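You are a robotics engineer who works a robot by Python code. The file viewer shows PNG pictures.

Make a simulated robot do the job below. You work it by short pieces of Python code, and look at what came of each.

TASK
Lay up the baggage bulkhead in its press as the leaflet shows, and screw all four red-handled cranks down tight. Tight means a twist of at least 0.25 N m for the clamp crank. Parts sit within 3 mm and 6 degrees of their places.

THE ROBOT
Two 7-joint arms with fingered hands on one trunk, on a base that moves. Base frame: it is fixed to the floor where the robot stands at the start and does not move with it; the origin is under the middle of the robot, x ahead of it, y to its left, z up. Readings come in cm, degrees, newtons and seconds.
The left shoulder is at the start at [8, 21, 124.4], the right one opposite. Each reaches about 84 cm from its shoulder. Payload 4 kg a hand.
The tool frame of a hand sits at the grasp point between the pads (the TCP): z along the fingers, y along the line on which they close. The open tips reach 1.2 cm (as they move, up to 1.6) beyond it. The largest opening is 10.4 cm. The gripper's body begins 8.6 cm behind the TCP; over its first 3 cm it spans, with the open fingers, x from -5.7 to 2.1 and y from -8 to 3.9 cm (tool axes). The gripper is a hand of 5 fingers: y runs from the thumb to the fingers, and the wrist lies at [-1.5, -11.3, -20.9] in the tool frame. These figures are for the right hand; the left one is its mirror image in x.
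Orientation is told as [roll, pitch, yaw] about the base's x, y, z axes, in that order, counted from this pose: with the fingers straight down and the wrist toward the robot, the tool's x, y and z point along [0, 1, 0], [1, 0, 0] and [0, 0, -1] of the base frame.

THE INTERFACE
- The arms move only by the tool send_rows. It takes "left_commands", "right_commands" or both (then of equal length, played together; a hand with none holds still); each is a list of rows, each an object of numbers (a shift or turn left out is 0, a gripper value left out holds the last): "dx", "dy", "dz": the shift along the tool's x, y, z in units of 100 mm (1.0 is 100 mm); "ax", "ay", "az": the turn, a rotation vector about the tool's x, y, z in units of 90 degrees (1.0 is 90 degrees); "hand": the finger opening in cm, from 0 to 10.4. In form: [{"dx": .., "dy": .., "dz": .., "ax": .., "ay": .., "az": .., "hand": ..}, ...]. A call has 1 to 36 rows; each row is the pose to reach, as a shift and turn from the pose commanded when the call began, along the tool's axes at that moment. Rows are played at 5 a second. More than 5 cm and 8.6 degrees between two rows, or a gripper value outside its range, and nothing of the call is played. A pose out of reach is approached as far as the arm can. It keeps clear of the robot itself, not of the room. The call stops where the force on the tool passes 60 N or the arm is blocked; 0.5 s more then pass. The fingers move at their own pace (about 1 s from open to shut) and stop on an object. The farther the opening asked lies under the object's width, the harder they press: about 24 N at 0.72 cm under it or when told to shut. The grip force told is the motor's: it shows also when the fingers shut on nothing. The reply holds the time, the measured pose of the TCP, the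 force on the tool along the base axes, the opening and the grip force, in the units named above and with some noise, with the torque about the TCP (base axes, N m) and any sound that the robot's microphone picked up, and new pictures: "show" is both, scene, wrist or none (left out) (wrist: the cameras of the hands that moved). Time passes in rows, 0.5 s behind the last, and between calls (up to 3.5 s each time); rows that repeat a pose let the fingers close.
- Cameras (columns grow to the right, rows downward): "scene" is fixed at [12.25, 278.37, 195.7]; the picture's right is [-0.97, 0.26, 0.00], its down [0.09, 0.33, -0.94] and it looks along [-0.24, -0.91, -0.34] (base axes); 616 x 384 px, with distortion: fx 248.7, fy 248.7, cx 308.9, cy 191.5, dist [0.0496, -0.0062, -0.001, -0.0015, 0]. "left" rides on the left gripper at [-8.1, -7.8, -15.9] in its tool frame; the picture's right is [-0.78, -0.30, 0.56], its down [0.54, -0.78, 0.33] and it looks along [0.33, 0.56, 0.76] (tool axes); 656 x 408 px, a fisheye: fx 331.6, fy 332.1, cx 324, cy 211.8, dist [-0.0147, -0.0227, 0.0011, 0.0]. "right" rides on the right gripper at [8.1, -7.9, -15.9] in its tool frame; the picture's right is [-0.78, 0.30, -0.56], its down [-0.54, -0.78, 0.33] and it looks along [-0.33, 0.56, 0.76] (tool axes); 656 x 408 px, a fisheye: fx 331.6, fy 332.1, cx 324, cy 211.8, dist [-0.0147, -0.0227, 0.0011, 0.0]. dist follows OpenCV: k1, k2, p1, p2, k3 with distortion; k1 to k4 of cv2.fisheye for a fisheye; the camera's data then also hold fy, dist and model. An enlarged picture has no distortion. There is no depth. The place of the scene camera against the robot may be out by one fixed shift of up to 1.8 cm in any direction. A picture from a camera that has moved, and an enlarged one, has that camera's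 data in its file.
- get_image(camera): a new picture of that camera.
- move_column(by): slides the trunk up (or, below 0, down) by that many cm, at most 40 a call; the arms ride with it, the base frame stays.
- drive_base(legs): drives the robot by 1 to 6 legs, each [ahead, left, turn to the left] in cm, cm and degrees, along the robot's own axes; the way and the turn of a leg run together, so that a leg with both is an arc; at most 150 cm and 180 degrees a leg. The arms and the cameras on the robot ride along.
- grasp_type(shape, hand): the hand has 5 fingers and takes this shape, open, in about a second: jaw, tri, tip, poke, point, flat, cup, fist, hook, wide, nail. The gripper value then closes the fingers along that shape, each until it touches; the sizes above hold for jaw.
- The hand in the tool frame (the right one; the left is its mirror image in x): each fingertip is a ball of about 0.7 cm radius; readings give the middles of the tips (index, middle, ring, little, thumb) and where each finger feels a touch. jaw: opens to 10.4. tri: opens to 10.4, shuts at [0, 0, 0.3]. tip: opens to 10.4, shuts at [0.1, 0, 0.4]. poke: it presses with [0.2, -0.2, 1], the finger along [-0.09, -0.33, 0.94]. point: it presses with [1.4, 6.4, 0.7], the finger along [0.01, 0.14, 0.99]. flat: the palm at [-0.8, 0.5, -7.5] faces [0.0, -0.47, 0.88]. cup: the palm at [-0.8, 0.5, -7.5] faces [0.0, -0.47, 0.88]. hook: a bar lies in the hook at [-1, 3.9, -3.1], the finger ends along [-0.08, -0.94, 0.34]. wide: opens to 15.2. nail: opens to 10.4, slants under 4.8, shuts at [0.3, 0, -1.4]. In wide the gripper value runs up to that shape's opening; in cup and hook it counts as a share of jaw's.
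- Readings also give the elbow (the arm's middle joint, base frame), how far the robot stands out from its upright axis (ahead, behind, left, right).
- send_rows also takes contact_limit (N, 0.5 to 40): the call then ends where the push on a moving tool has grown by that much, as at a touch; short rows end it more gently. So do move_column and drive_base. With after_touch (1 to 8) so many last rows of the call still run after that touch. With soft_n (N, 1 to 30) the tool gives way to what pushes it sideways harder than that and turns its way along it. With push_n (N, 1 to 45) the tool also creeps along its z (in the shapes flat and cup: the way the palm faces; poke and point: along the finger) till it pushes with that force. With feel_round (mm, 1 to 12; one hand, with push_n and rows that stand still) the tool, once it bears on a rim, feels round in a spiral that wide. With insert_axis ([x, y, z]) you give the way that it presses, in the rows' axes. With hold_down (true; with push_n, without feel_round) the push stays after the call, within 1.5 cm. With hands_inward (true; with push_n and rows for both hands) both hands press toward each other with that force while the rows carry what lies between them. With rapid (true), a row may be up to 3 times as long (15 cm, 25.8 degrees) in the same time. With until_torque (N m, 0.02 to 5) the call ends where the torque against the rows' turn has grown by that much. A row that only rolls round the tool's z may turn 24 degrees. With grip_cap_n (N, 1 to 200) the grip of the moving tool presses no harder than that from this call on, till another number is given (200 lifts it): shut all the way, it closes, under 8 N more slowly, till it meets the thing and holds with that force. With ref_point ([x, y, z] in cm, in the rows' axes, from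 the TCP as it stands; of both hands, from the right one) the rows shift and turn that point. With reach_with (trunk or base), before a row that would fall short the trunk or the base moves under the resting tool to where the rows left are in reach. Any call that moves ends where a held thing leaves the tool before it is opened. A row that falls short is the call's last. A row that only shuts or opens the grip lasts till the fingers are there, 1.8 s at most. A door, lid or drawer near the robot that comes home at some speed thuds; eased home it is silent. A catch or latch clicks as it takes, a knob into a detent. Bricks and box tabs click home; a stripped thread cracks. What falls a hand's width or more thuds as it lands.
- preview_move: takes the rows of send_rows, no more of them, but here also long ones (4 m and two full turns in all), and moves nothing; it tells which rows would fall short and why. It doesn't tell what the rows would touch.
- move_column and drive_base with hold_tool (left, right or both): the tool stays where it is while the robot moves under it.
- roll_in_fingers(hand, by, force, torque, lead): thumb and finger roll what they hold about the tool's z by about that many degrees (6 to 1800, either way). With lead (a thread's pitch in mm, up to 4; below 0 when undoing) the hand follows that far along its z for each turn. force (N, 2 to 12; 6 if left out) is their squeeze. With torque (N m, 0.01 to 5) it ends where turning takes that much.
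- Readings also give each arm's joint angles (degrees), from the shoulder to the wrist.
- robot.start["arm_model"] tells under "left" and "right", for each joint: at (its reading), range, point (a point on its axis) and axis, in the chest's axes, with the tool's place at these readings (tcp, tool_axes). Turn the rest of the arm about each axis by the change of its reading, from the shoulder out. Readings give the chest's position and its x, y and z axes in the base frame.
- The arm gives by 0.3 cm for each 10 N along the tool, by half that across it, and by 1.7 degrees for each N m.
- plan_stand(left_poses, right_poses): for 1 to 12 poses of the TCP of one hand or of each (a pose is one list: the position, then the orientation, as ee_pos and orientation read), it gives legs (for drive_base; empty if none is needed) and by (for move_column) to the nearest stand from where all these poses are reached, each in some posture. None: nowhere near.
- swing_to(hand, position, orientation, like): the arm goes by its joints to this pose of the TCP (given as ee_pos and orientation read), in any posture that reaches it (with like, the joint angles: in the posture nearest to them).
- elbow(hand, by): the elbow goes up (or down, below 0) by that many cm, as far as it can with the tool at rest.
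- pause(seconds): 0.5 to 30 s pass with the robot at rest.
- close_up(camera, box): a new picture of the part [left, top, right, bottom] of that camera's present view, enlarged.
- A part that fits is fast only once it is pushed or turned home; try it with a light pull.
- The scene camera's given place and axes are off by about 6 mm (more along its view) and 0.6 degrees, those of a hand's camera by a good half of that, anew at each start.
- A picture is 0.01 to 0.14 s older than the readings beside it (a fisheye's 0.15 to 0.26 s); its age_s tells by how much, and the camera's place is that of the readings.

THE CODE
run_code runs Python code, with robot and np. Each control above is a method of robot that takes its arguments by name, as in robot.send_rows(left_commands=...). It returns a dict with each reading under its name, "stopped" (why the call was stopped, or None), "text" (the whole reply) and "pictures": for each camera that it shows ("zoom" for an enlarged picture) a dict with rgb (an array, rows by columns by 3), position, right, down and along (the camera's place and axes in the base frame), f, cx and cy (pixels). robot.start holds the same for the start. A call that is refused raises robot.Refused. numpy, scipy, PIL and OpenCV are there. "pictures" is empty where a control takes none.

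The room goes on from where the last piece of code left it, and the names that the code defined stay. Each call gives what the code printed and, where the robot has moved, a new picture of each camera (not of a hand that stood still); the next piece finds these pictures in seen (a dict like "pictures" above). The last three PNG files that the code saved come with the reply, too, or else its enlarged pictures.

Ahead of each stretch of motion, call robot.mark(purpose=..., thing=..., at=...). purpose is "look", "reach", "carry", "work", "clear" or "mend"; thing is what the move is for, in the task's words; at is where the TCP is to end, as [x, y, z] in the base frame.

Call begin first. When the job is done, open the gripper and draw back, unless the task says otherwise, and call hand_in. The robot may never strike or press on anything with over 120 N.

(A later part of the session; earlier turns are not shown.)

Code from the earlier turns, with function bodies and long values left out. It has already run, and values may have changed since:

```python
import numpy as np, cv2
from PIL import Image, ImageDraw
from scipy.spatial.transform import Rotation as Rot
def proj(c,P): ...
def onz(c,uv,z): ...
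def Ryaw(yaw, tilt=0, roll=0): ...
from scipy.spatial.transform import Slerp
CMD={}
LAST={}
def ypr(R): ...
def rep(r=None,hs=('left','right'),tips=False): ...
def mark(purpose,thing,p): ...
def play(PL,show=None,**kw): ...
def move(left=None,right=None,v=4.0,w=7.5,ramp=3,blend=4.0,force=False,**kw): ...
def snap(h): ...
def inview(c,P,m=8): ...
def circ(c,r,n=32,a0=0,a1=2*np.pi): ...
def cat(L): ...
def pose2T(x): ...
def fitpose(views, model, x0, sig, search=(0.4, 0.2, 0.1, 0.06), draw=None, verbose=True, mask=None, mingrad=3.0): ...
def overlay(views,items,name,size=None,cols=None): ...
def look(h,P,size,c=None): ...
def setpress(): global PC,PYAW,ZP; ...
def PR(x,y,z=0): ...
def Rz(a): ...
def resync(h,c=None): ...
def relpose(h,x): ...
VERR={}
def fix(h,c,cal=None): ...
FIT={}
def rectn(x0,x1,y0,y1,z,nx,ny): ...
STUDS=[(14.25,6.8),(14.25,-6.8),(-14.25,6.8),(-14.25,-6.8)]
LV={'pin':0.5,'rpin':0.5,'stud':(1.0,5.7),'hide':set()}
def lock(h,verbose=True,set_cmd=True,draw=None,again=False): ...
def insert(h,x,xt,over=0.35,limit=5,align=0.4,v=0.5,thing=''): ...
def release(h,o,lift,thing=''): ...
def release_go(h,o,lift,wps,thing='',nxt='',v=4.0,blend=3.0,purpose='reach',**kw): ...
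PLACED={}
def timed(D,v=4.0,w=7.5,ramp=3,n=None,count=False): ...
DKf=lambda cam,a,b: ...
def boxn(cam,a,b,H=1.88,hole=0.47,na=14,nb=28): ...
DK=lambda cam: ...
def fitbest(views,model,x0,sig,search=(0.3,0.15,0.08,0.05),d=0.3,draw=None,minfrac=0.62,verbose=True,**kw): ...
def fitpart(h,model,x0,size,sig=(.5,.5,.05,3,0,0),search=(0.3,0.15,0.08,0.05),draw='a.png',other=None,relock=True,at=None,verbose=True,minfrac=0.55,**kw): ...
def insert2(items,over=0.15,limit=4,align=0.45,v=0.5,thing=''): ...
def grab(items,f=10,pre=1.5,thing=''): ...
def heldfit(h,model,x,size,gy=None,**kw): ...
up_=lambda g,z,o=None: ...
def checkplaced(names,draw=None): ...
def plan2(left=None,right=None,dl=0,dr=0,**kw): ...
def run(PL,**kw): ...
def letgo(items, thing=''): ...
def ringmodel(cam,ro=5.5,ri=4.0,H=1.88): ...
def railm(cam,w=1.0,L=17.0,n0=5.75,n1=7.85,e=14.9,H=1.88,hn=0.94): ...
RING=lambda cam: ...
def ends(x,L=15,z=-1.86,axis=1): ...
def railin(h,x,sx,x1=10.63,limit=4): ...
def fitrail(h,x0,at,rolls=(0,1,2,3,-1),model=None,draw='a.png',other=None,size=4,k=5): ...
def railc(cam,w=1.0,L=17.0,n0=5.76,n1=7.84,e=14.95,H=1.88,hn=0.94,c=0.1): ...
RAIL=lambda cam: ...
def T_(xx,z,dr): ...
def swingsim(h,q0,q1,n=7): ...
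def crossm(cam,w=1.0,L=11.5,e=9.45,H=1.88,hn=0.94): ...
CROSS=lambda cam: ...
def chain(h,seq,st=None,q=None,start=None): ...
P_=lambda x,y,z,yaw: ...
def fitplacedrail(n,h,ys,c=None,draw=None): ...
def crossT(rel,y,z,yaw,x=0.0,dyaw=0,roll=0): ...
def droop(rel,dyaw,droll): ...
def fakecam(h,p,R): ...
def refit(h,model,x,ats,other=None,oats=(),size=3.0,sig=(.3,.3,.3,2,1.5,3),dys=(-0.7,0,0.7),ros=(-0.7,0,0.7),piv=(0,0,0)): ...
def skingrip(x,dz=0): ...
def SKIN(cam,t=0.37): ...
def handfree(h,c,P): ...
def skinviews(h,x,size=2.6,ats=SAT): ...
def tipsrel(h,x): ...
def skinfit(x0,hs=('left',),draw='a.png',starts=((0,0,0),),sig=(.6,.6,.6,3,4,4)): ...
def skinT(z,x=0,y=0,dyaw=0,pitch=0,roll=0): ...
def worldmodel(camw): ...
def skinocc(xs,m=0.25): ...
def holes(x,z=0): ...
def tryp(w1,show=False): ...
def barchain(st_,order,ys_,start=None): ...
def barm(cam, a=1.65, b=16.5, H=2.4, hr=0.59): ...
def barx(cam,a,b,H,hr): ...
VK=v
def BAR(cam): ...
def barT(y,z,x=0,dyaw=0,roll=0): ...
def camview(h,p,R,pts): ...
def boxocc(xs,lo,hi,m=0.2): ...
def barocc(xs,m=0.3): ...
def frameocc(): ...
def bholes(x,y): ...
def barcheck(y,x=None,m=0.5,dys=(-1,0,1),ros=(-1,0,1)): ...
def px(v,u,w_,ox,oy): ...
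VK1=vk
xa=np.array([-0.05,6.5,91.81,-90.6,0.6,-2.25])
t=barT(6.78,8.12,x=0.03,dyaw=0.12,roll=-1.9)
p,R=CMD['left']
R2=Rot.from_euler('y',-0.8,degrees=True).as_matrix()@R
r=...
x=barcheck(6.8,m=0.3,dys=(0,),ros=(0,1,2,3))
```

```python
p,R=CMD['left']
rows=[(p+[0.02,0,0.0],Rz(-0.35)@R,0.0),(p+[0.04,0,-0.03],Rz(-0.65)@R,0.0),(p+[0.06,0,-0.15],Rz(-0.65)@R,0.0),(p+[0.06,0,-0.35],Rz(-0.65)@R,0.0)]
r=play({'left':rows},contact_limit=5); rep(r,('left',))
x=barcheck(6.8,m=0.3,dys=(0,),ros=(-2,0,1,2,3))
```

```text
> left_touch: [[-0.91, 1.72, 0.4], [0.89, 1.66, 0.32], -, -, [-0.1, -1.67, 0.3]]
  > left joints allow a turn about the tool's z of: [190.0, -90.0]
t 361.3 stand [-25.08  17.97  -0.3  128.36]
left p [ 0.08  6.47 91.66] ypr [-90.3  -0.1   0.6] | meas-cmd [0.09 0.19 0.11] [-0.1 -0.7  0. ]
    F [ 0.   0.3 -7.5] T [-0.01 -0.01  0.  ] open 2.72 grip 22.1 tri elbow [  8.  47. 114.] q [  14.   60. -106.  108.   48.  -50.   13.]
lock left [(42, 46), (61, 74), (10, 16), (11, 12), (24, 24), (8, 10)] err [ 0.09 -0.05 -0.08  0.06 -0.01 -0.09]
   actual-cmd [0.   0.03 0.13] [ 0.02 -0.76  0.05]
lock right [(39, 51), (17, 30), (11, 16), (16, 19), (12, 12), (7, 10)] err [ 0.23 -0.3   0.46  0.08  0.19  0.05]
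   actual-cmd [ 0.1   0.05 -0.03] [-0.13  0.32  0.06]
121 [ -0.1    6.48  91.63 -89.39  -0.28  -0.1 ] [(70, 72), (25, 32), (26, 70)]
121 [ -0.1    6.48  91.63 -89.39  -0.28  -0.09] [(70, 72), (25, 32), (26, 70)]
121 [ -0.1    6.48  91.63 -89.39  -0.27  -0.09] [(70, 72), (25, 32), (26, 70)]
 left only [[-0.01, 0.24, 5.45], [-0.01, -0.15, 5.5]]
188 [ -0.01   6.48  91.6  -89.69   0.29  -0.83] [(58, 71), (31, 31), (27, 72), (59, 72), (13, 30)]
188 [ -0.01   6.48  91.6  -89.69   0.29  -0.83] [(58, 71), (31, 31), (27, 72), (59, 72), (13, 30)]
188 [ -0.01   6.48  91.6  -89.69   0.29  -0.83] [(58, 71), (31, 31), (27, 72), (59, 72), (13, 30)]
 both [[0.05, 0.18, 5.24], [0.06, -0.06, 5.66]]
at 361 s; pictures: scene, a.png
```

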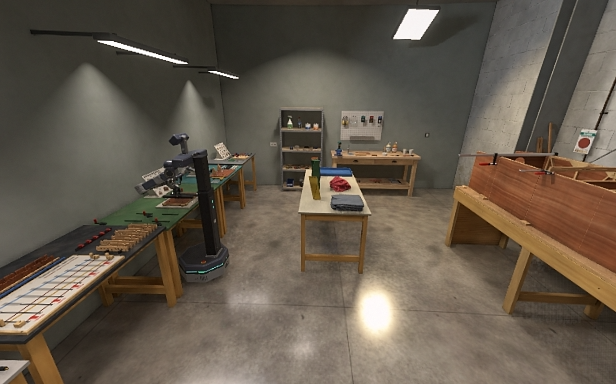

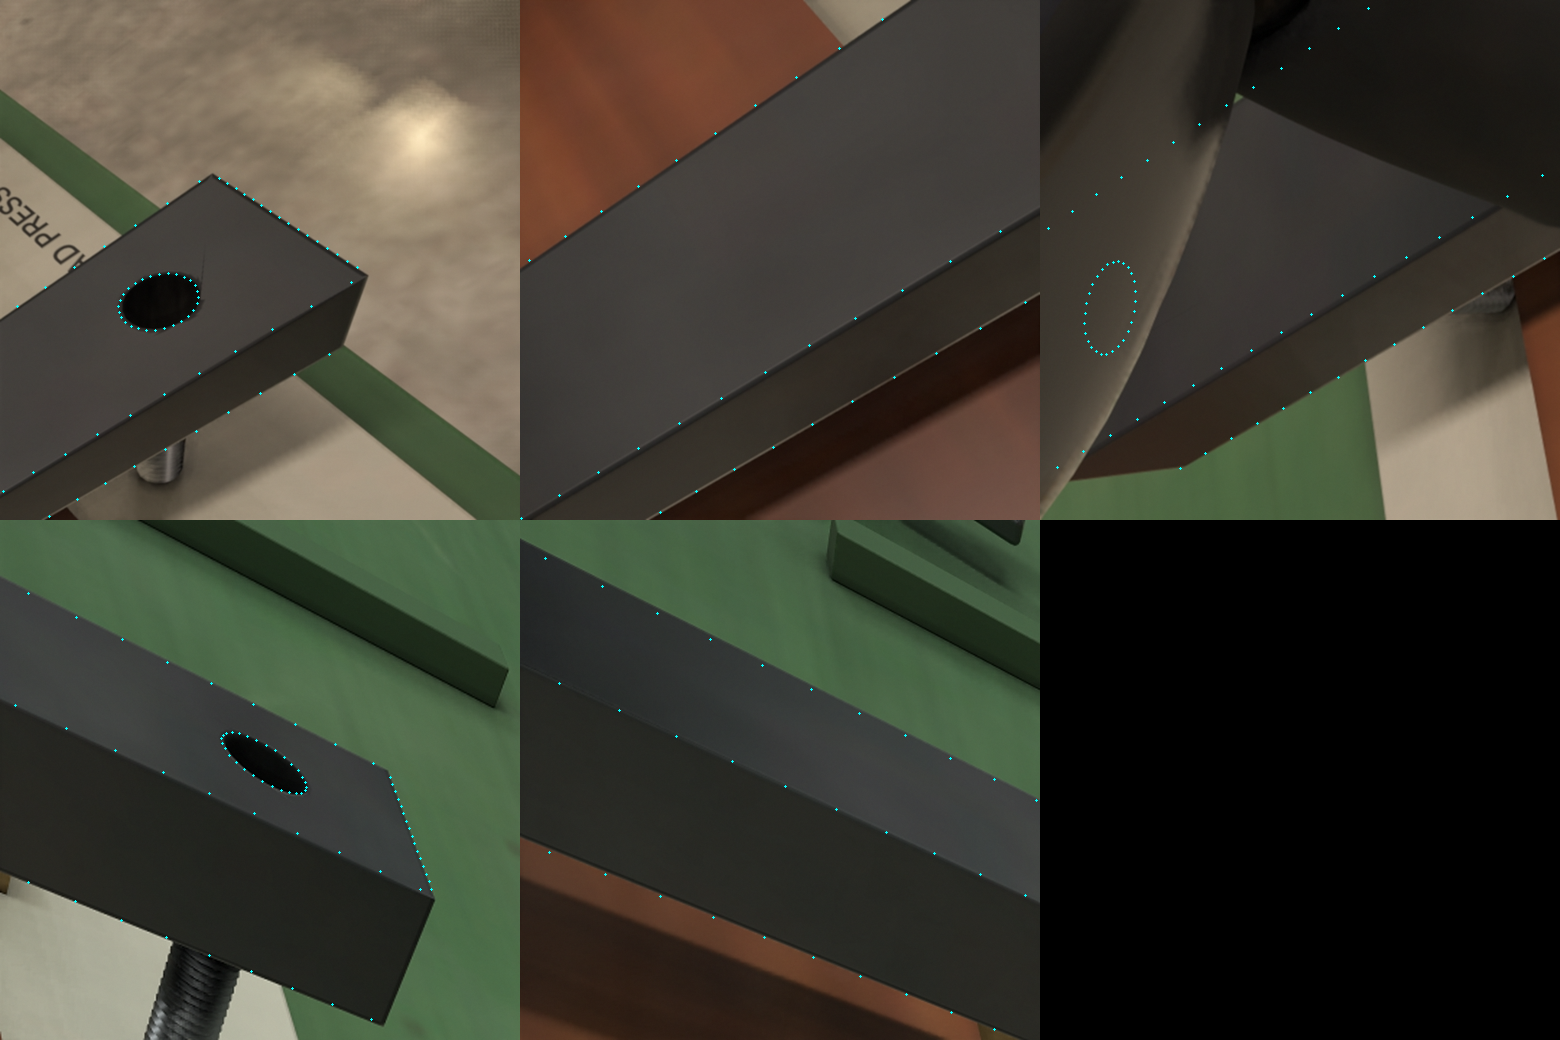

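```python
xa=(x+np.array([-0.1,6.48,91.63,-89.39,-0.28,-0.1]))/2
relB=relpose('left',xa)
move(left=[barT(6.81,7.2,x=0.02,dyaw=0.2,roll=-0.3),barT(6.8,4.7,x=0.02,dyaw=0.15,roll=-0.1)],v=0.5,w=0.3,ramp=2,blend=0.1,contact_limit=9)
x=barcheck(6.8,np.r_[PR(0,6.8,5.08),PYAW-90,0,0],m=0.2,dys=(0,),ros=(0,))
```

```text
STOPPED: stopped in row 9 (left hand): the force on the tool changed by as much as was asked; the commanded pose now lies on the row's line, as far along as the tool got
  > left_touch: [[-0.91, 1.64, 0.4], [0.91, 1.59, 0.26], -, -, [-0.02, -1.76, 0.31]]
  > left joints allow a turn about the tool's z of: [180.0, -100.0]
  > stopped in row 9 (left hand): the force on the tool changed by as much as was asked; the commanded pose now lies on the row's line, as far along as the tool got
t 363.6 stand [-25.08  17.97  -0.3  128.35]
left p [-0.08  6.42 89.03] ypr [-90.7  -0.3   0.6] | meas-cmd [0. 0. 0.] [0. 0. 0.]
    F [ 0.  -0.8 -4.3] T [ 0.03 -0.01  0.02] open 2.81 grip 22.1 tri elbow [  7.  47. 113.] q [  15.   58. -109.  105.   46.  -47.   11.]
lock left [(30, 41), (39, 54), (7, 16), (15, 15), (34, 34), (7, 8)] err [ 0.01 -0.   -0.07 -0.   -0.04 -0.03]
   actual-cmd [-0.   -0.14 -0.01] [ 0.1   0.04 -0.06]
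lock right [(38, 51), (19, 57), (5, 24), (16, 16), (12, 12), (7, 10)] err [-0.11 -0.86  0.42  0.29  0.1   0.27]
   actual-cmd [ 0.16  0.03 -0.1 ] [-0.26  0.6   0.12]
104 [ -0.06   6.35  88.57 -90.54  -0.15  -1.3 ] [(57, 71), (26, 31), (21, 72)]
 left only [[-0.02, -0.17, 2.09], [-0.01, 0.01, 2.74]]
123 [ -0.04   6.39  88.69 -90.44  -0.03  -0.96] [(54, 72), (27, 31), (27, 70), (15, 72), (0, 32)]
123 [ -0.04   6.39  88.69 -90.44  -0.05  -0.96] [(55, 72), (27, 31), (26, 70), (15, 72), (0, 32)]
122 [ -0.05   6.37  88.64 -90.48  -0.09  -1.1 ] [(58, 72), (26, 31), (26, 70), (12, 72), (0, 32)]
 both [[0.02, -0.1, 2.3], [0.02, 0.03, 2.78]]
at 364 s; pictures: scene, left, a.png
```

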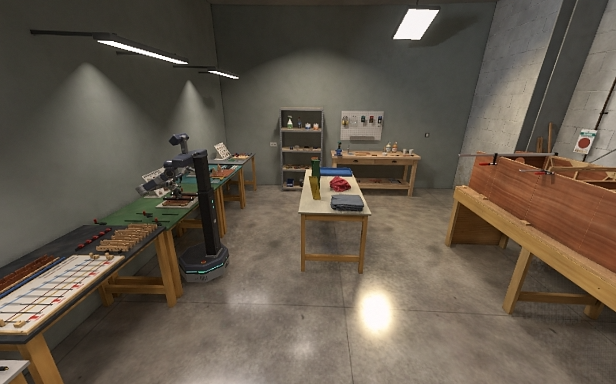

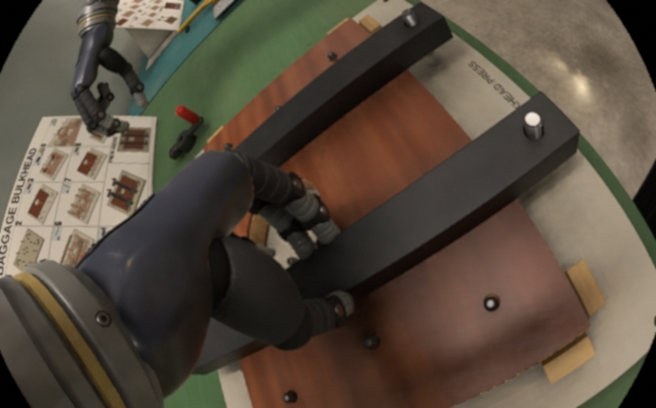

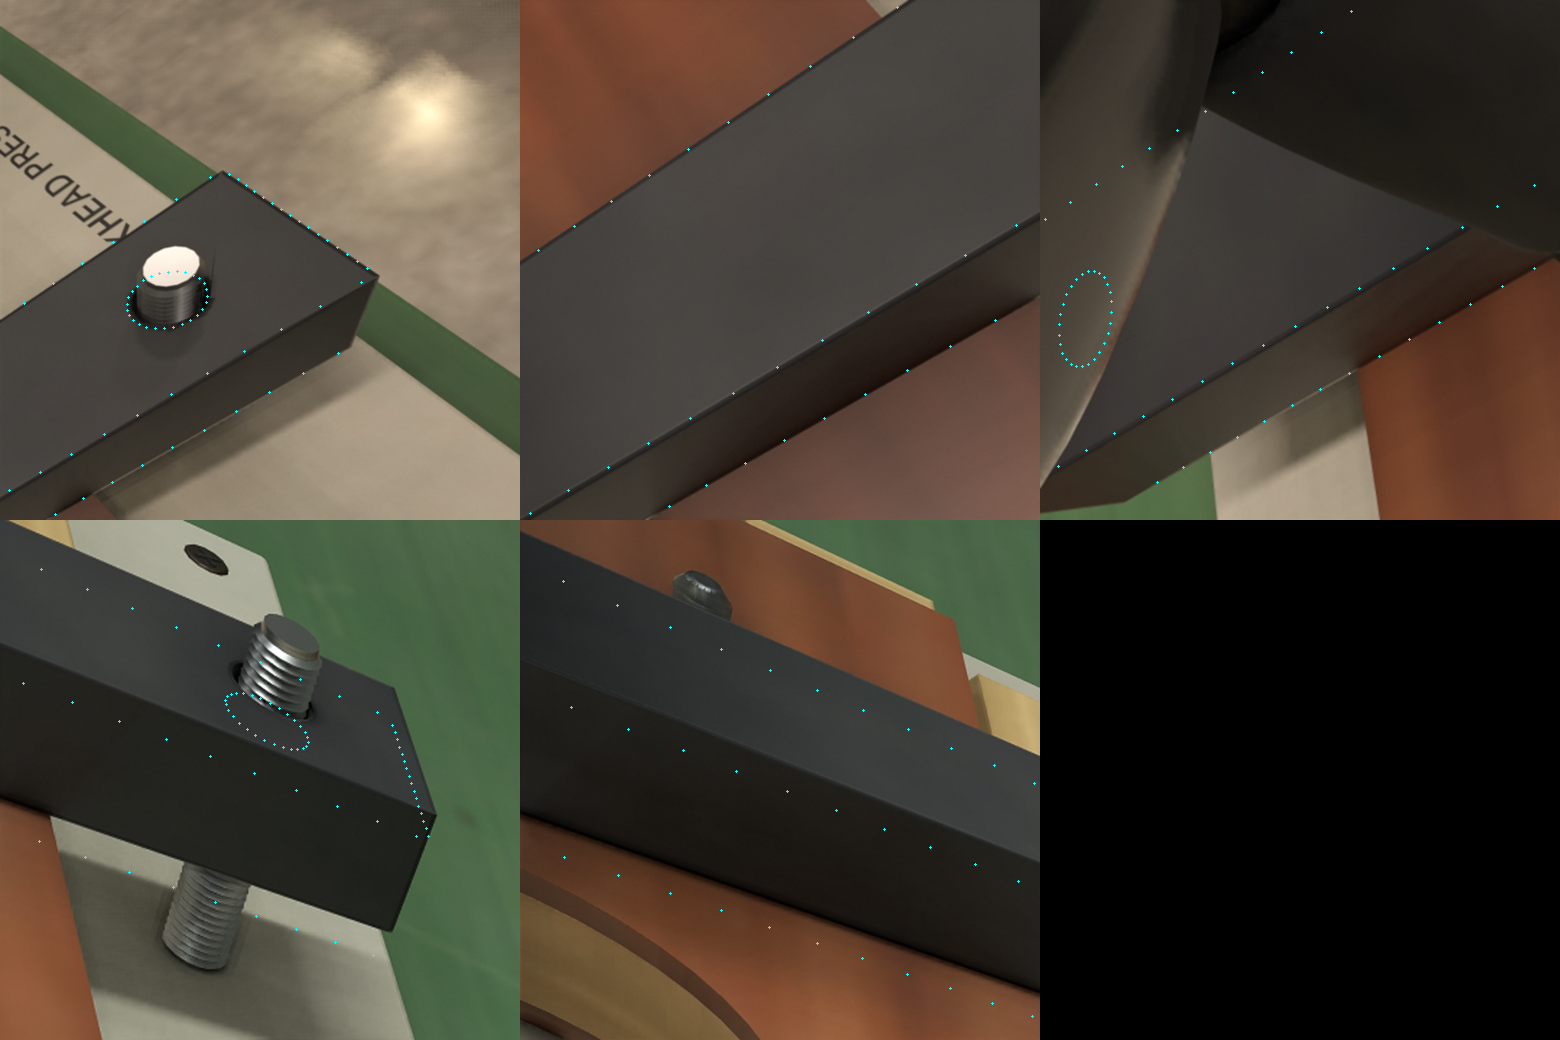

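```python
PLACED['Bb']=np.r_[PR(0,6.8,5.08),PYAW-90,0,0]
for k_ in STUDS: LV[k_]=5.15
VERR.pop('right',None); resync('right'); cr=snap('right')
v4=look('right',np.array([18.3,-29.4,84.3]),5.2,cr)
def crankx(cam,Rh=4.2,rh=0.8,Hh=3.3,rt=0.55,R0=1.65,cw=0.95,cl=3.8,aw=0.55):
    cam=np.array(cam); L=[circ([0,0,0],0.52,20),circ([0,0,0],R0,22,0.42,np.pi-0.65),circ([0,0,0],R0,22,np.pi+0.7,2*np.pi-0.35)]
    a=np.arctan2(cam[1],cam[0])
    d=cam[:2]-[Rh,0]; d=d/np.linalg.norm(d); n=np.array([-d[1],d[0]])
    for s in(1,-1):
        z=np.linspace(0.4,1,10)[:,None]; P=np.c_[np.tile([Rh,0]+s*rh*n,(10,1)),np.linspace(0.3,Hh-0.45,10)]; L.append((P,np.tile([0,0,1.],(10,1))))
        P=np.c_[np.linspace(1.75,3.3,7),np.full(7,s*aw),np.full(7,-0.04)]; L.append((P,np.tile([1.,0,0],(7,1))))
        P=np.c_[np.linspace(-1.8,-cl+0.4,7),np.full(7,s*cw),np.full(7,-0.12)]; L.append((P,np.tile([1.,0,0],(7,1))))
    L.append((np.c_[np.full(6,-cl),np.linspace(-0.6,0.6,6),np.full(6,-0.12)],np.tile([0,1.,0],(6,1))))
    L.append(circ([Rh,0,Hh],rt,20))
    return cat(L)
P=onz(v4,np.array(proj(v4,np.array([19.28,-29.23,83.96]))),83.96)
overlay([v4,VK1,VK[0]],[(crankx,np.r_[19.28,-29.23,83.96,185,0,0]),(crankx,np.r_[-8.2,58.0,83.96,-37,0,0]),(crankx,np.r_[11.9,41.6,84.15,0,0,0])],'a.png')
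print(Ryaw(0,0,10)[:,0])
```

```text
right cam-cmd [-0.17  0.02  0.23] [-0.24 -0.92 -0.13] cam-meas [-0.07 -0.08  0.08]
[0.         0.98480775 0.17364818]
at 364 s; pictures: a.png
```

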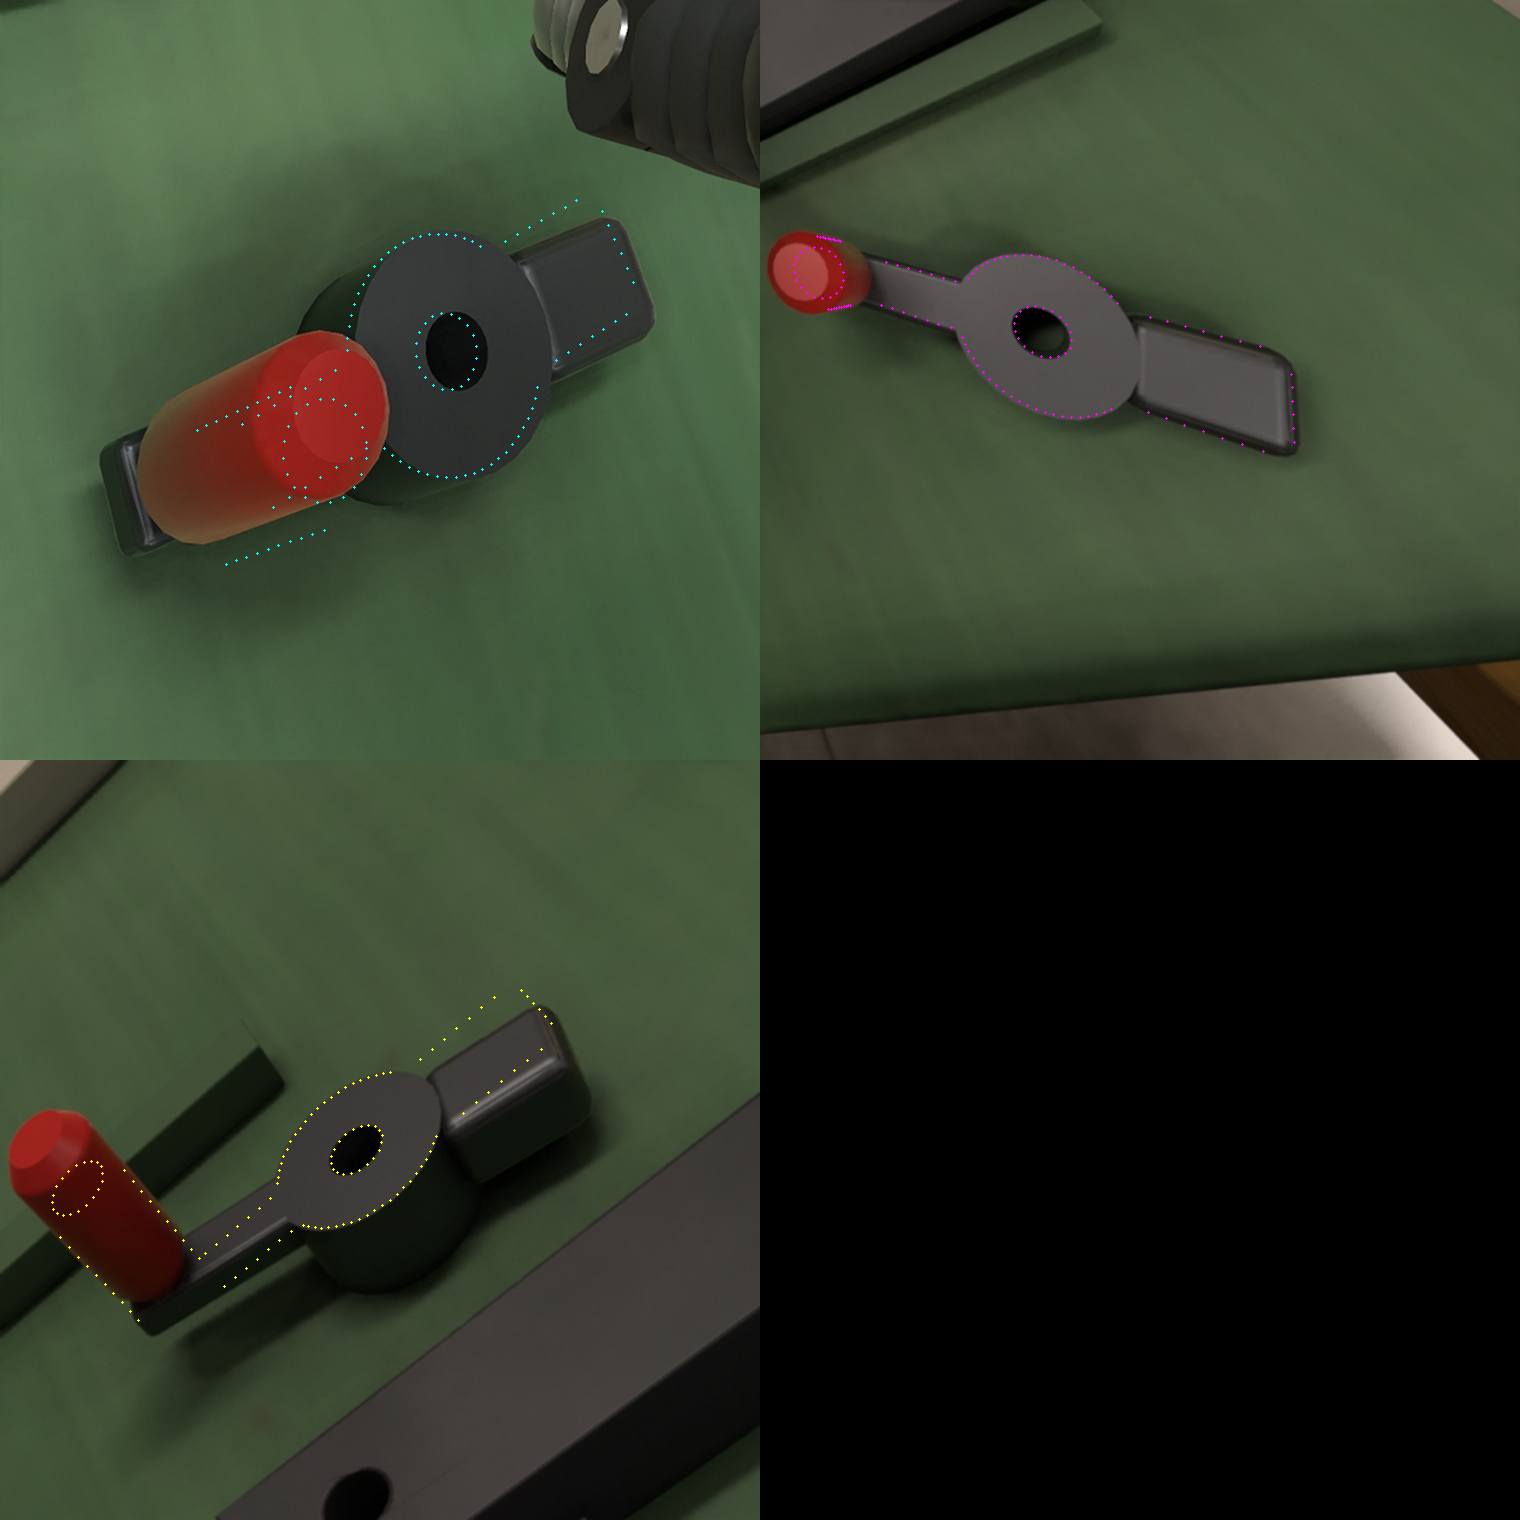

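```python
ex=[4.2,0.8,4.0,0.55,1.67,0.95,3.85,0.55]
XK={}
for nm,v,x0 in (('K4',v4,[19.42,-29.2,83.96,179]),('K1',VK1,[-8.2,58.0,83.96,-37]),('K2',VK[0],[11.9,41.6,84.15,-6])):
    XK[nm]=fitpose([v],crankx,np.r_[x0,0,0,ex],[.3,.3,.05,4,0,0,.15,.05,.4,.05,.05,.08,.15,.05],search=(0.4,0.2,0.1,0.05))
overlay([v4,VK1,VK[0]],[(crankx,XK['K4']),(crankx,XK['K1']),(crankx,XK['K2'])],'a.png')
```

```text
fit [18.92, -29.26, 84.74, 178.92, 0.0, 0.0, 4.23, 0.88, 3.85, 0.6, 1.65, 0.94, 3.75, 0.67] inliers [(122, 138)]
fit [-8.14, 57.99, 84.02, -37.39, 0.0, 0.0, 4.2, 0.86, 4.68, 0.57, 1.69, 0.91, 3.83, 0.56] inliers [(131, 138)]
fit [11.92, 41.6, 84.18, -11.56, 0.0, 0.0, 4.37, 0.88, 4.0, 0.6, 1.69, 0.83, 3.99, 0.63] inliers [(125, 138)]
at 364 s; pictures: a.png
```

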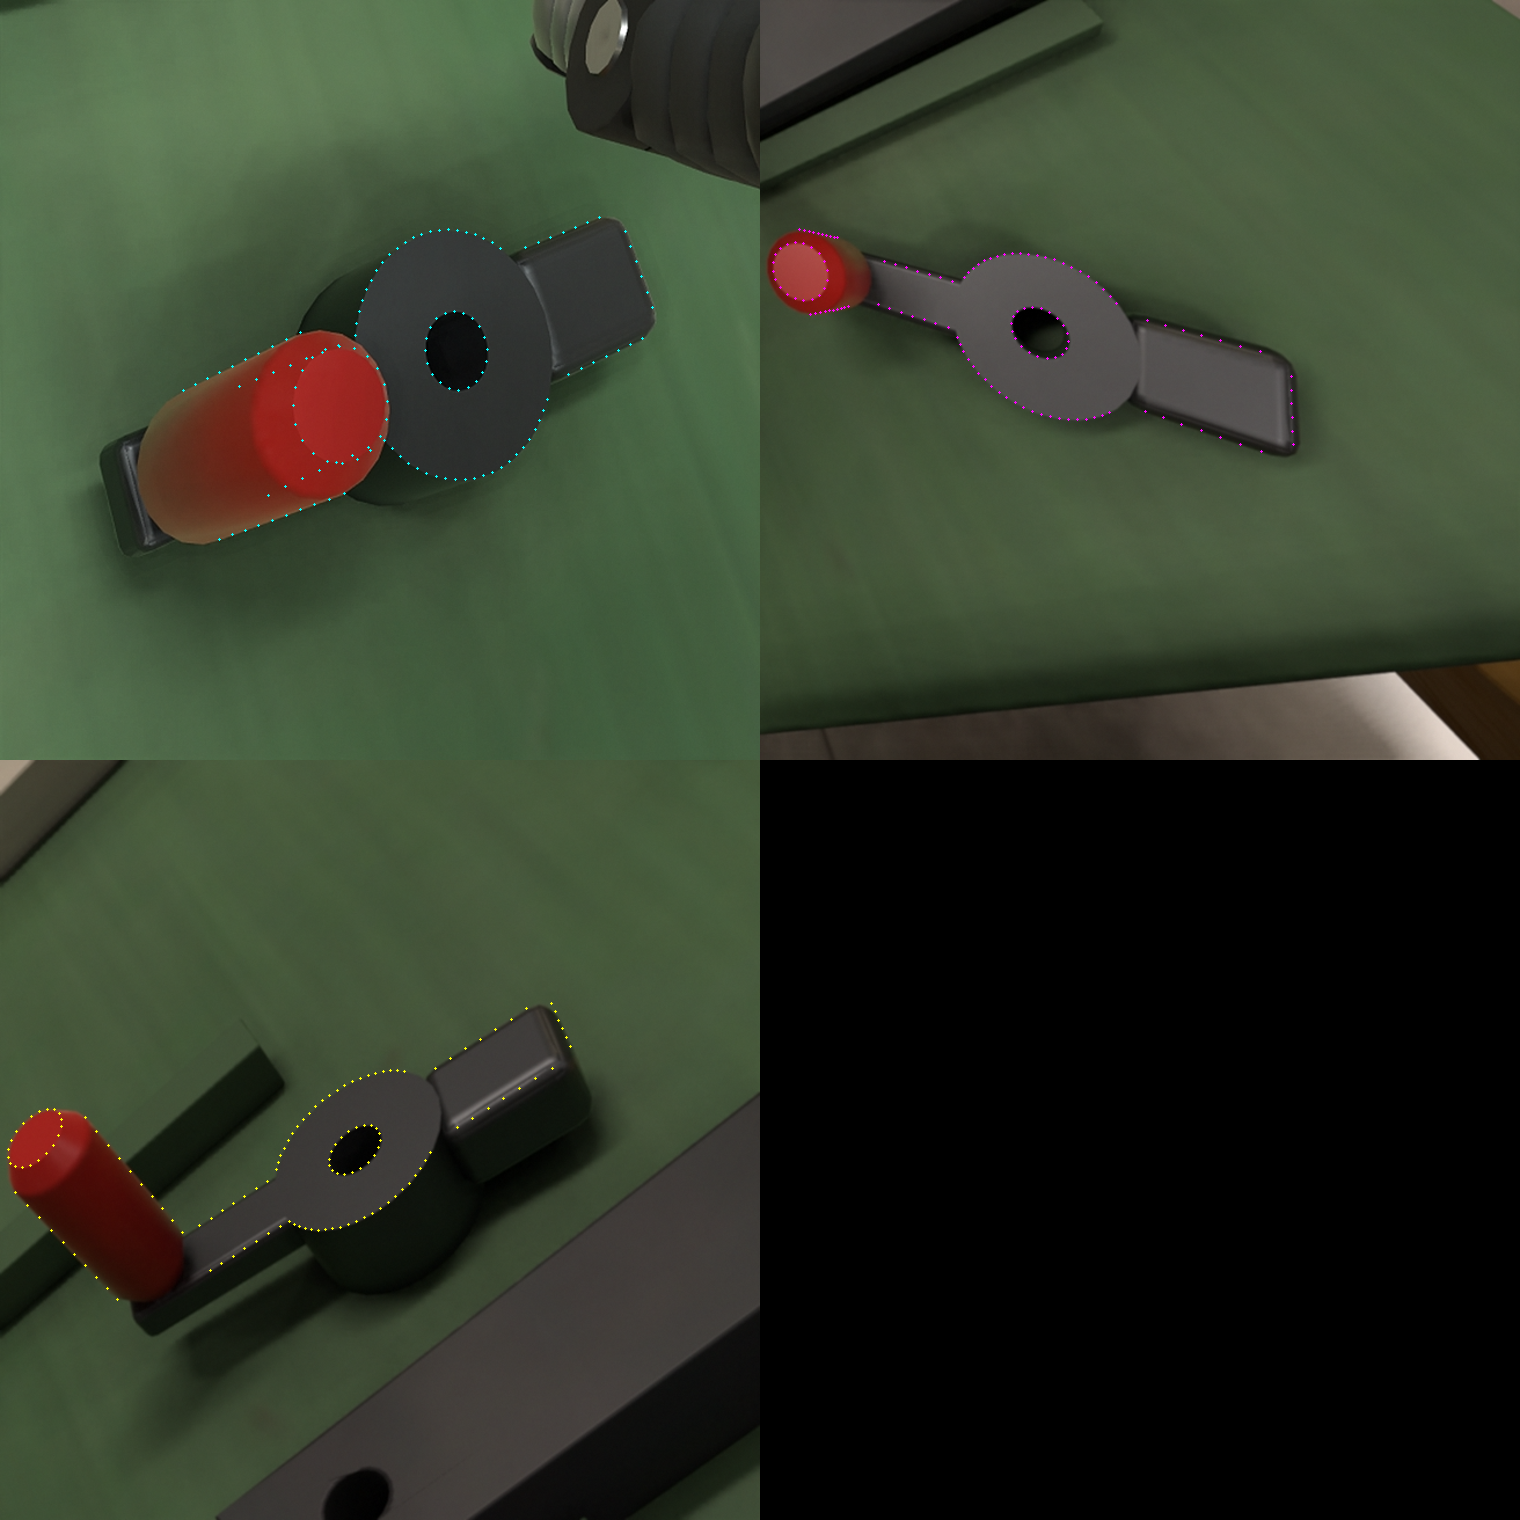

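```python
cl=snap('left'); p,R=CMD['right']
v=look('left',p+R@[-2,0,-4],7,cl)
def toolgrid(v,p,R,xt,name,ys=range(-6,8,2),zs=range(-12,3,2),size=1100):
    H,W=v['rgb'].shape[:2]; s=size/max(H,W); im=Image.fromarray(np.clip(255*(v['rgb']/255.)**0.6,0,255).astype(np.uint8)).resize((int(W*s),int(H*s)),Image.BICUBIC); d=ImageDraw.Draw(im)
    for y in ys:
        for z in zs:
            u=(proj(v,p+R@np.array([xt,y,z],float))+.5)*s; d.ellipse([u[0]-2,u[1]-2,u[0]+2,u[1]+2],fill=(255,255,0)); d.text((u[0]+3,u[1]),'%d,%d'%(y,z),fill=(0,255,255))
    for t in LAST['right_fingertips']:
        u=(proj(v,p+R@np.array(t,float))+.5)*s; d.ellipse([u[0]-4,u[1]-4,u[0]+4,u[1]+4],fill=(255,0,0))
    im.save(name)
toolgrid(v,p,R,-3.2,'a.png'); print((R.T@(cl['position']-p)).round(1), LAST['right_fingertips'])
```

```text
[44.4 15.9 -6. ] [[0.91, 2.2, 0.4], [-0.75, 2.19, 0.36], [-2.54, -0.7, -5.6], [-3.58, -0.88, -6.2], [0.0, -2.32, 0.25]]
at 364 s; pictures: a.png
```

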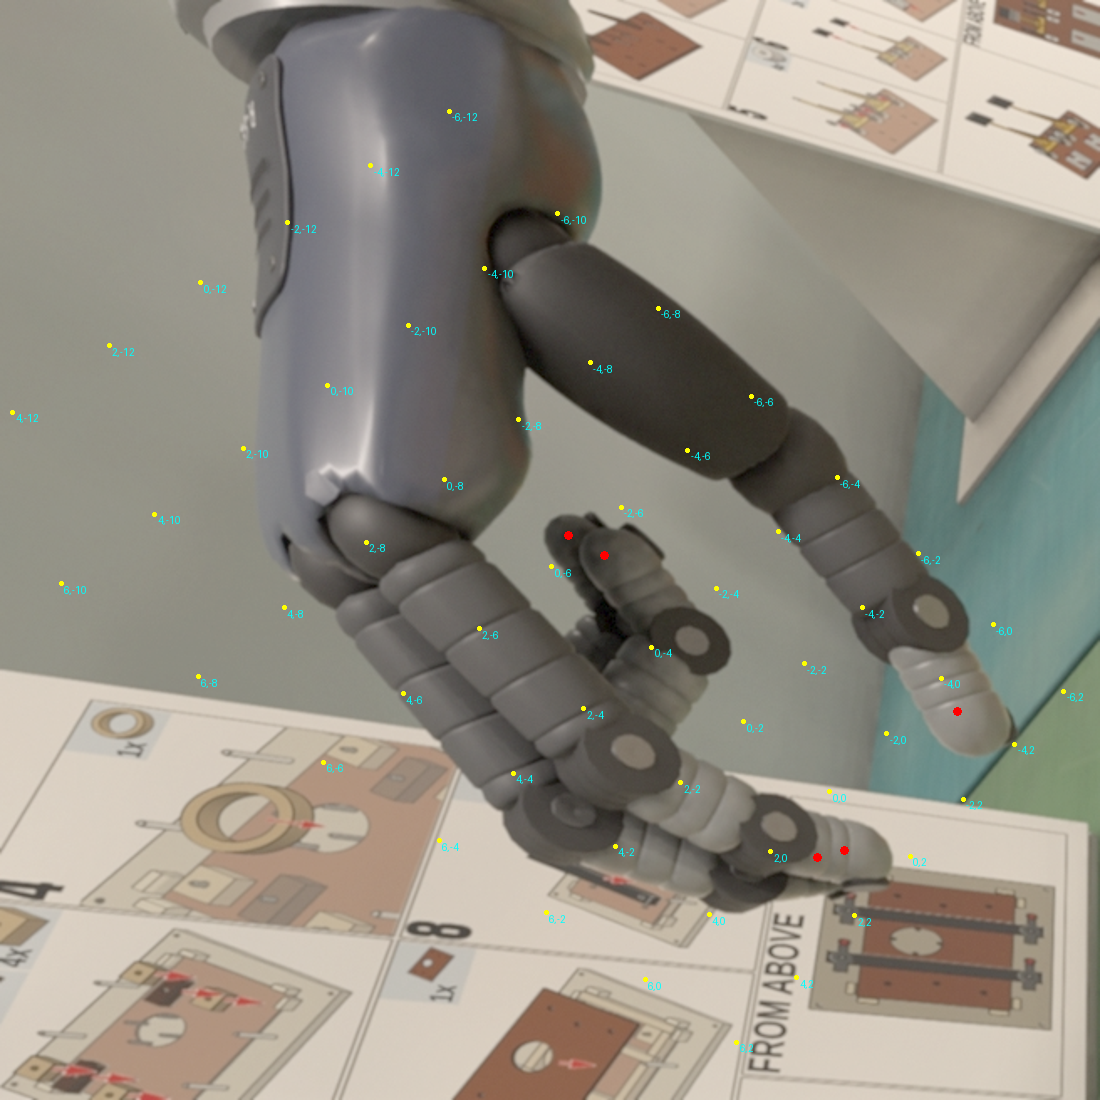

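```python
for nm,v,z_ in (('K4',v4,83.96),('K1',VK1,83.96),('K2',VK[0],84.16)):
    x0=XK[nm].copy(); x0[2]=z_; x0[8]=4.0
    if nm=='K4': x0[:2]=[19.4,-29.2]
    fitpose([v],lambda cam,*e: crankx(cam,*e),x0,[.3,.3,0,4,0,0,.15,.05,.1,.05,.05,.08,.15,.05],search=(0.3,0.15,0.08,0.05))
def CRANK(cam): return crankx(cam,4.35,0.89,4.0,0.6,1.69,0.92,3.88,0.6)
def turnwps(c,R,a0,a1,step=20,op=0.0,off=(0,0,0)):
    n=max(1,int(abs(a1-a0)/step)); return [(np.array(c)+Rz(a)@np.array(off,float),Rz(a)@R,op) for a in np.linspace(a0,a1,n+1)[1:]]
p0,R0_=CMD['left']
for yawK,roll in ((-108,14),(78,0)):
    gk=(np.array([11.7,41.65,83.7]),Ryaw(yawK,0,roll))
    for y0 in (20,):
        Rs=Ryaw(y0,0,roll); cS=PR(14.25,6.8,7.6)
        w1=[(p0+[0,0,4],R0_),(np.array([8,25,94.]),Ryaw((yawK-90)/2,0,roll/2)),(gk[0]+[0,0,7],gk[1])]
        chain('left',[('reach',w1),('grip',[gk]),('carry',[(gk[0]+[0,0,8],gk[1]),(np.array([16,22,95]),Ryaw((yawK+y0)/2,0,roll)),(cS+[0,0,3],Rs),(cS,Rs)]),('turn1',turnwps(cS,Rs,0,-90)),('turn2',turnwps(cS,Rs,-90,-150))])
for yawK,tilt,roll in ((89,0,0),(83,0,-10),(83,5,-12)):
    gk=(np.array([19.3,-29.2,83.7]),Ryaw(yawK,tilt,roll)); cS=PR(14.25,-6.8,7.6); Rs=gk[1]
    chain('right',[('reach',[(gk[0]+[0,0,7],gk[1])]),('grip',[gk]),('carry',[(gk[0]+[0,0,10],gk[1]),(cS+[0,0,3],Rs),(cS,Rs)]),('turn1',turnwps(cS,Rs,0,-90)),('turn2',turnwps(cS,Rs,-90,-140))])
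```

```text
fit [19.44, -29.27, 83.96, 178.93, 0.0, 0.0, 4.37, 0.91, 3.98, 0.62, 1.7, 0.98, 3.87, 0.69] inliers [(120, 138)]
fit [-8.14, 57.99, 83.96, -37.39, 0.0, 0.0, 4.22, 0.86, 4.69, 0.57, 1.69, 0.91, 3.84, 0.56] inliers [(131, 138)]
fit [11.92, 41.58, 84.16, -11.57, 0.0, 0.0, 4.37, 0.88, 4.01, 0.6, 1.69, 0.83, 3.99, 0.63] inliers [(125, 138)]
    reach minmargin 29.0 err 0.0 min elbow z 113.0 [ -12.   68.  122.   29.    0.   78.   76. -115.   98.  114.  -56. -106.]
    grip minmargin 27.0 err 0.0 min elbow z 118.0 [ -12.   67.  118.   27.    0.   76.   68. -120.   88.  111.  -53. -113.]
    carry minmargin 0.0 err 0.0 min elbow z 108.0 [   4.   29.  110.    3.    0.  -29.   53.  -67.   66.   13. -112.   94.]
    turn1 minmargin 3.0 err 0.0 min elbow z 109.0 [  8.  46. 113.  49.   0.  11.  58. -98.  96.  31. -56.  23.]
    turn2 minmargin 41.0 err 0.0 min elbow z 113.0 [ 10.  46. 118.  48.   0.  10.  69. -99.  76. 105. -51. -80.]
    reach minmargin 0.0 err 0.0 min elbow z 98.0 [ -17.   42.   98.    0.    0.   51.    7.  -72.  110.  -34. -115.   86.]
    grip minmargin 3.0 err 0.0 min elbow z 98.0 [-21.  36.  99.  20.   0.  57.  -8. -69. 100. -45. -95.  84.]
    carry minmargin 0.0 err 0.0 min elbow z 98.0 [-11.  28. 101.  16.   0. -59.  28.  -2.  80. -36. -99.  72.]
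    turn1 minmargin 17.0 err 0.0 min elbow z 99.0 [-10.  34. 100.  35.   0. -36.  20.  -1.  91.  20. -80. -31.]
    turn2 minmargin 12.0 err 0.0 min elbow z 100.0 [  -1.   31.  104.   12.    0.  -28.   40.   -6.   62.   42. -103.  -87.]
    reach minmargin 17.0 err 0.0 min elbow z 109.0 [  -6.  -28.  116.   17.    0.   62.   66.  -73.   36.   95.  -98. -118.]
    grip minmargin 18.0 err 0.0 min elbow z 114.0 [  -4.  -26.  114.   18.    0.   55.   63.  -73.   20.   95.  -92. -129.]
    carry minmargin 16.0 err 0.0 min elbow z 109.0 [-14. -25. 109.  28.   0.  76.  49. -84.  90.  85. -87. -78.]
    turn1 minmargin 0.0 err 0.0 min elbow z 103.0 [ -24.  -19.  104.    0.    0.  107.   34. -115.  121.   18.  -68.   22.]
    turn2 minmargin 0.0 err 0.0 min elbow z 99.0 [ -20.   -7.   99.    4.    0.  103.    7. -117.  116.  -27.  -95.   58.]
    reach minmargin 18.0 err 0.0 min elbow z 109.0 [ -12.  -28.  113.   25.    0.   73.   61.  -71.   51.   94.  -90. -115.]
    grip minmargin 26.0 err 0.0 min elbow z 111.0 [ -10.  -27.  111.   31.    0.   69.   56.  -72.   39.   93.  -84. -124.]
    carry minmargin 19.0 err 0.0 min elbow z 106.0 [-18. -23. 106.  19.   0.  88.  43. -88. 100.  77. -80. -79.]
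    turn1 minmargin 0.0 err 0.0 min elbow z 101.0 [ -23.  -15.  101.    0.    0.  107.   23. -120.  121.   -4.  -79.   24.]
    turn2 minmargin 0.0 err 0.0 min elbow z 98.0 [ -17.    3.   99.    0.    0.  107.  -13. -113.  108.  -49.  -97.   46.]
    reach minmargin 18.0 err 0.0 min elbow z 109.0 [ -12.  -28.  113.   23.    0.   73.   60.  -69.   47.   97.  -92. -119.]
    grip minmargin 24.0 err 0.0 min elbow z 111.0 [ -10.  -27.  111.   28.    0.   68.   56.  -69.   34.   96.  -87. -129.]
    carry minmargin 16.0 err 0.0 min elbow z 105.0 [-20. -22. 105.  16.   0.  91.  40. -87.  98.  80. -81. -85.]
    turn1 minmargin 0.0 err 0.0 min elbow z 103.0 [ -23.  -18.  103.    0.    0.  107.   29. -127.  122.  -10.  -74.   34.]
    turn2 minmargin 0.0 err 0.0 min elbow z 98.0 [ -18.    1.   99.    0.    0.  107.   -9. -119.  106.  -52.  -98.   51.]
at 364 s; pictures: none, as the robot has not moved
```

```python
letgo({'left':(CMD['left'],3.4)},'clamp bar')
p0,R0_=CMD['left']
gk=(np.array([11.67,41.69,83.7]),Ryaw(-107.5,0,14))
w1=[(p0+[0,0,4.0],R0_,3.95),(gk[0]+[-1.5,-4,9.5],Ryaw(-105,0,12),4.2),(gk[0]+[0,0,3.6],gk[1],4.2)]
s=tryp(w1); assert s[:,3].min()>8
mark('reach','crank',gk[0])
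move(left=w1,v=4.0,w=7.5,ramp=3,blend=3.0)
VERR.pop('left',None); resync('left'); cl=snap('left')
def crankfit(h,x0,sig=(.5,.5,.3,4,0.2,0.2),other=None,draw='a.png',search=(0.4,0.2,0.1,0.05),dys=(0,)):
    q,Q=pose2T(x0); vs=[]
    for hh in [h]+([other] if other else []):
        c=snap(hh); c0=fix(hh,c)
        for a,sz in (((-1,0,0),3.2),((4.35,0,2.5),2.6)):
            P=q+Q@np.array(a,float)
            if inview(c0,P,6): vs.append(look(hh,P,sz,c))
    res=[]
    for dy in dys:
        x1=np.array(x0,float); x1[3]+=dy
        xx=fitpose(vs,CRANK,x1,sig,search=search,verbose=False); res.append((sum(a for a,b in FIT['inl']),xx,FIT['inl']))
    res.sort(key=lambda t:-t[0]); print('crank',res[0][1].round(2),res[0][2])
    if draw: overlay(vs,[(CRANK,res[0][1])],draw)
    return res[0][1]
xK=crankfit('left',np.array([11.75,41.65,83.96,-11.6,0,0]))
```

```text
n 15 minmargin 25.8 err 0.0 end [ -12.   68.  121.   28.    0.   76.   73. -119.   94.  114.  -53. -110.]
  > left joints allow a turn about the tool's z of: [180.0, -230.0]
t 369.7 stand [-25.08  17.97  -0.3  128.28]
left p [12.03 41.64 86.93] ypr [-107.4    0.4   14.1] | meas-cmd [ 0.36 -0.05 -0.37] [-0.4  0.   0.1]
    F [0.  0.2 0.4] T [-0.01  0.01  0.03] open 4.26 grip 0.0 tri elbow [-12.  67. 120.] q [  77.   72. -118.   93.  113.  -54. -110.]
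left cam-cmd [ 0.26 -0.12 -0.37] [-0.31 -0.03  0.02] cam-meas [-0.1  -0.07 -0.  ]
crank [ 11.89  41.66  83.85 -12.58   0.09   0.06] [(77, 98), (6, 47)]
at 370 s; pictures: scene, left, a.png
```

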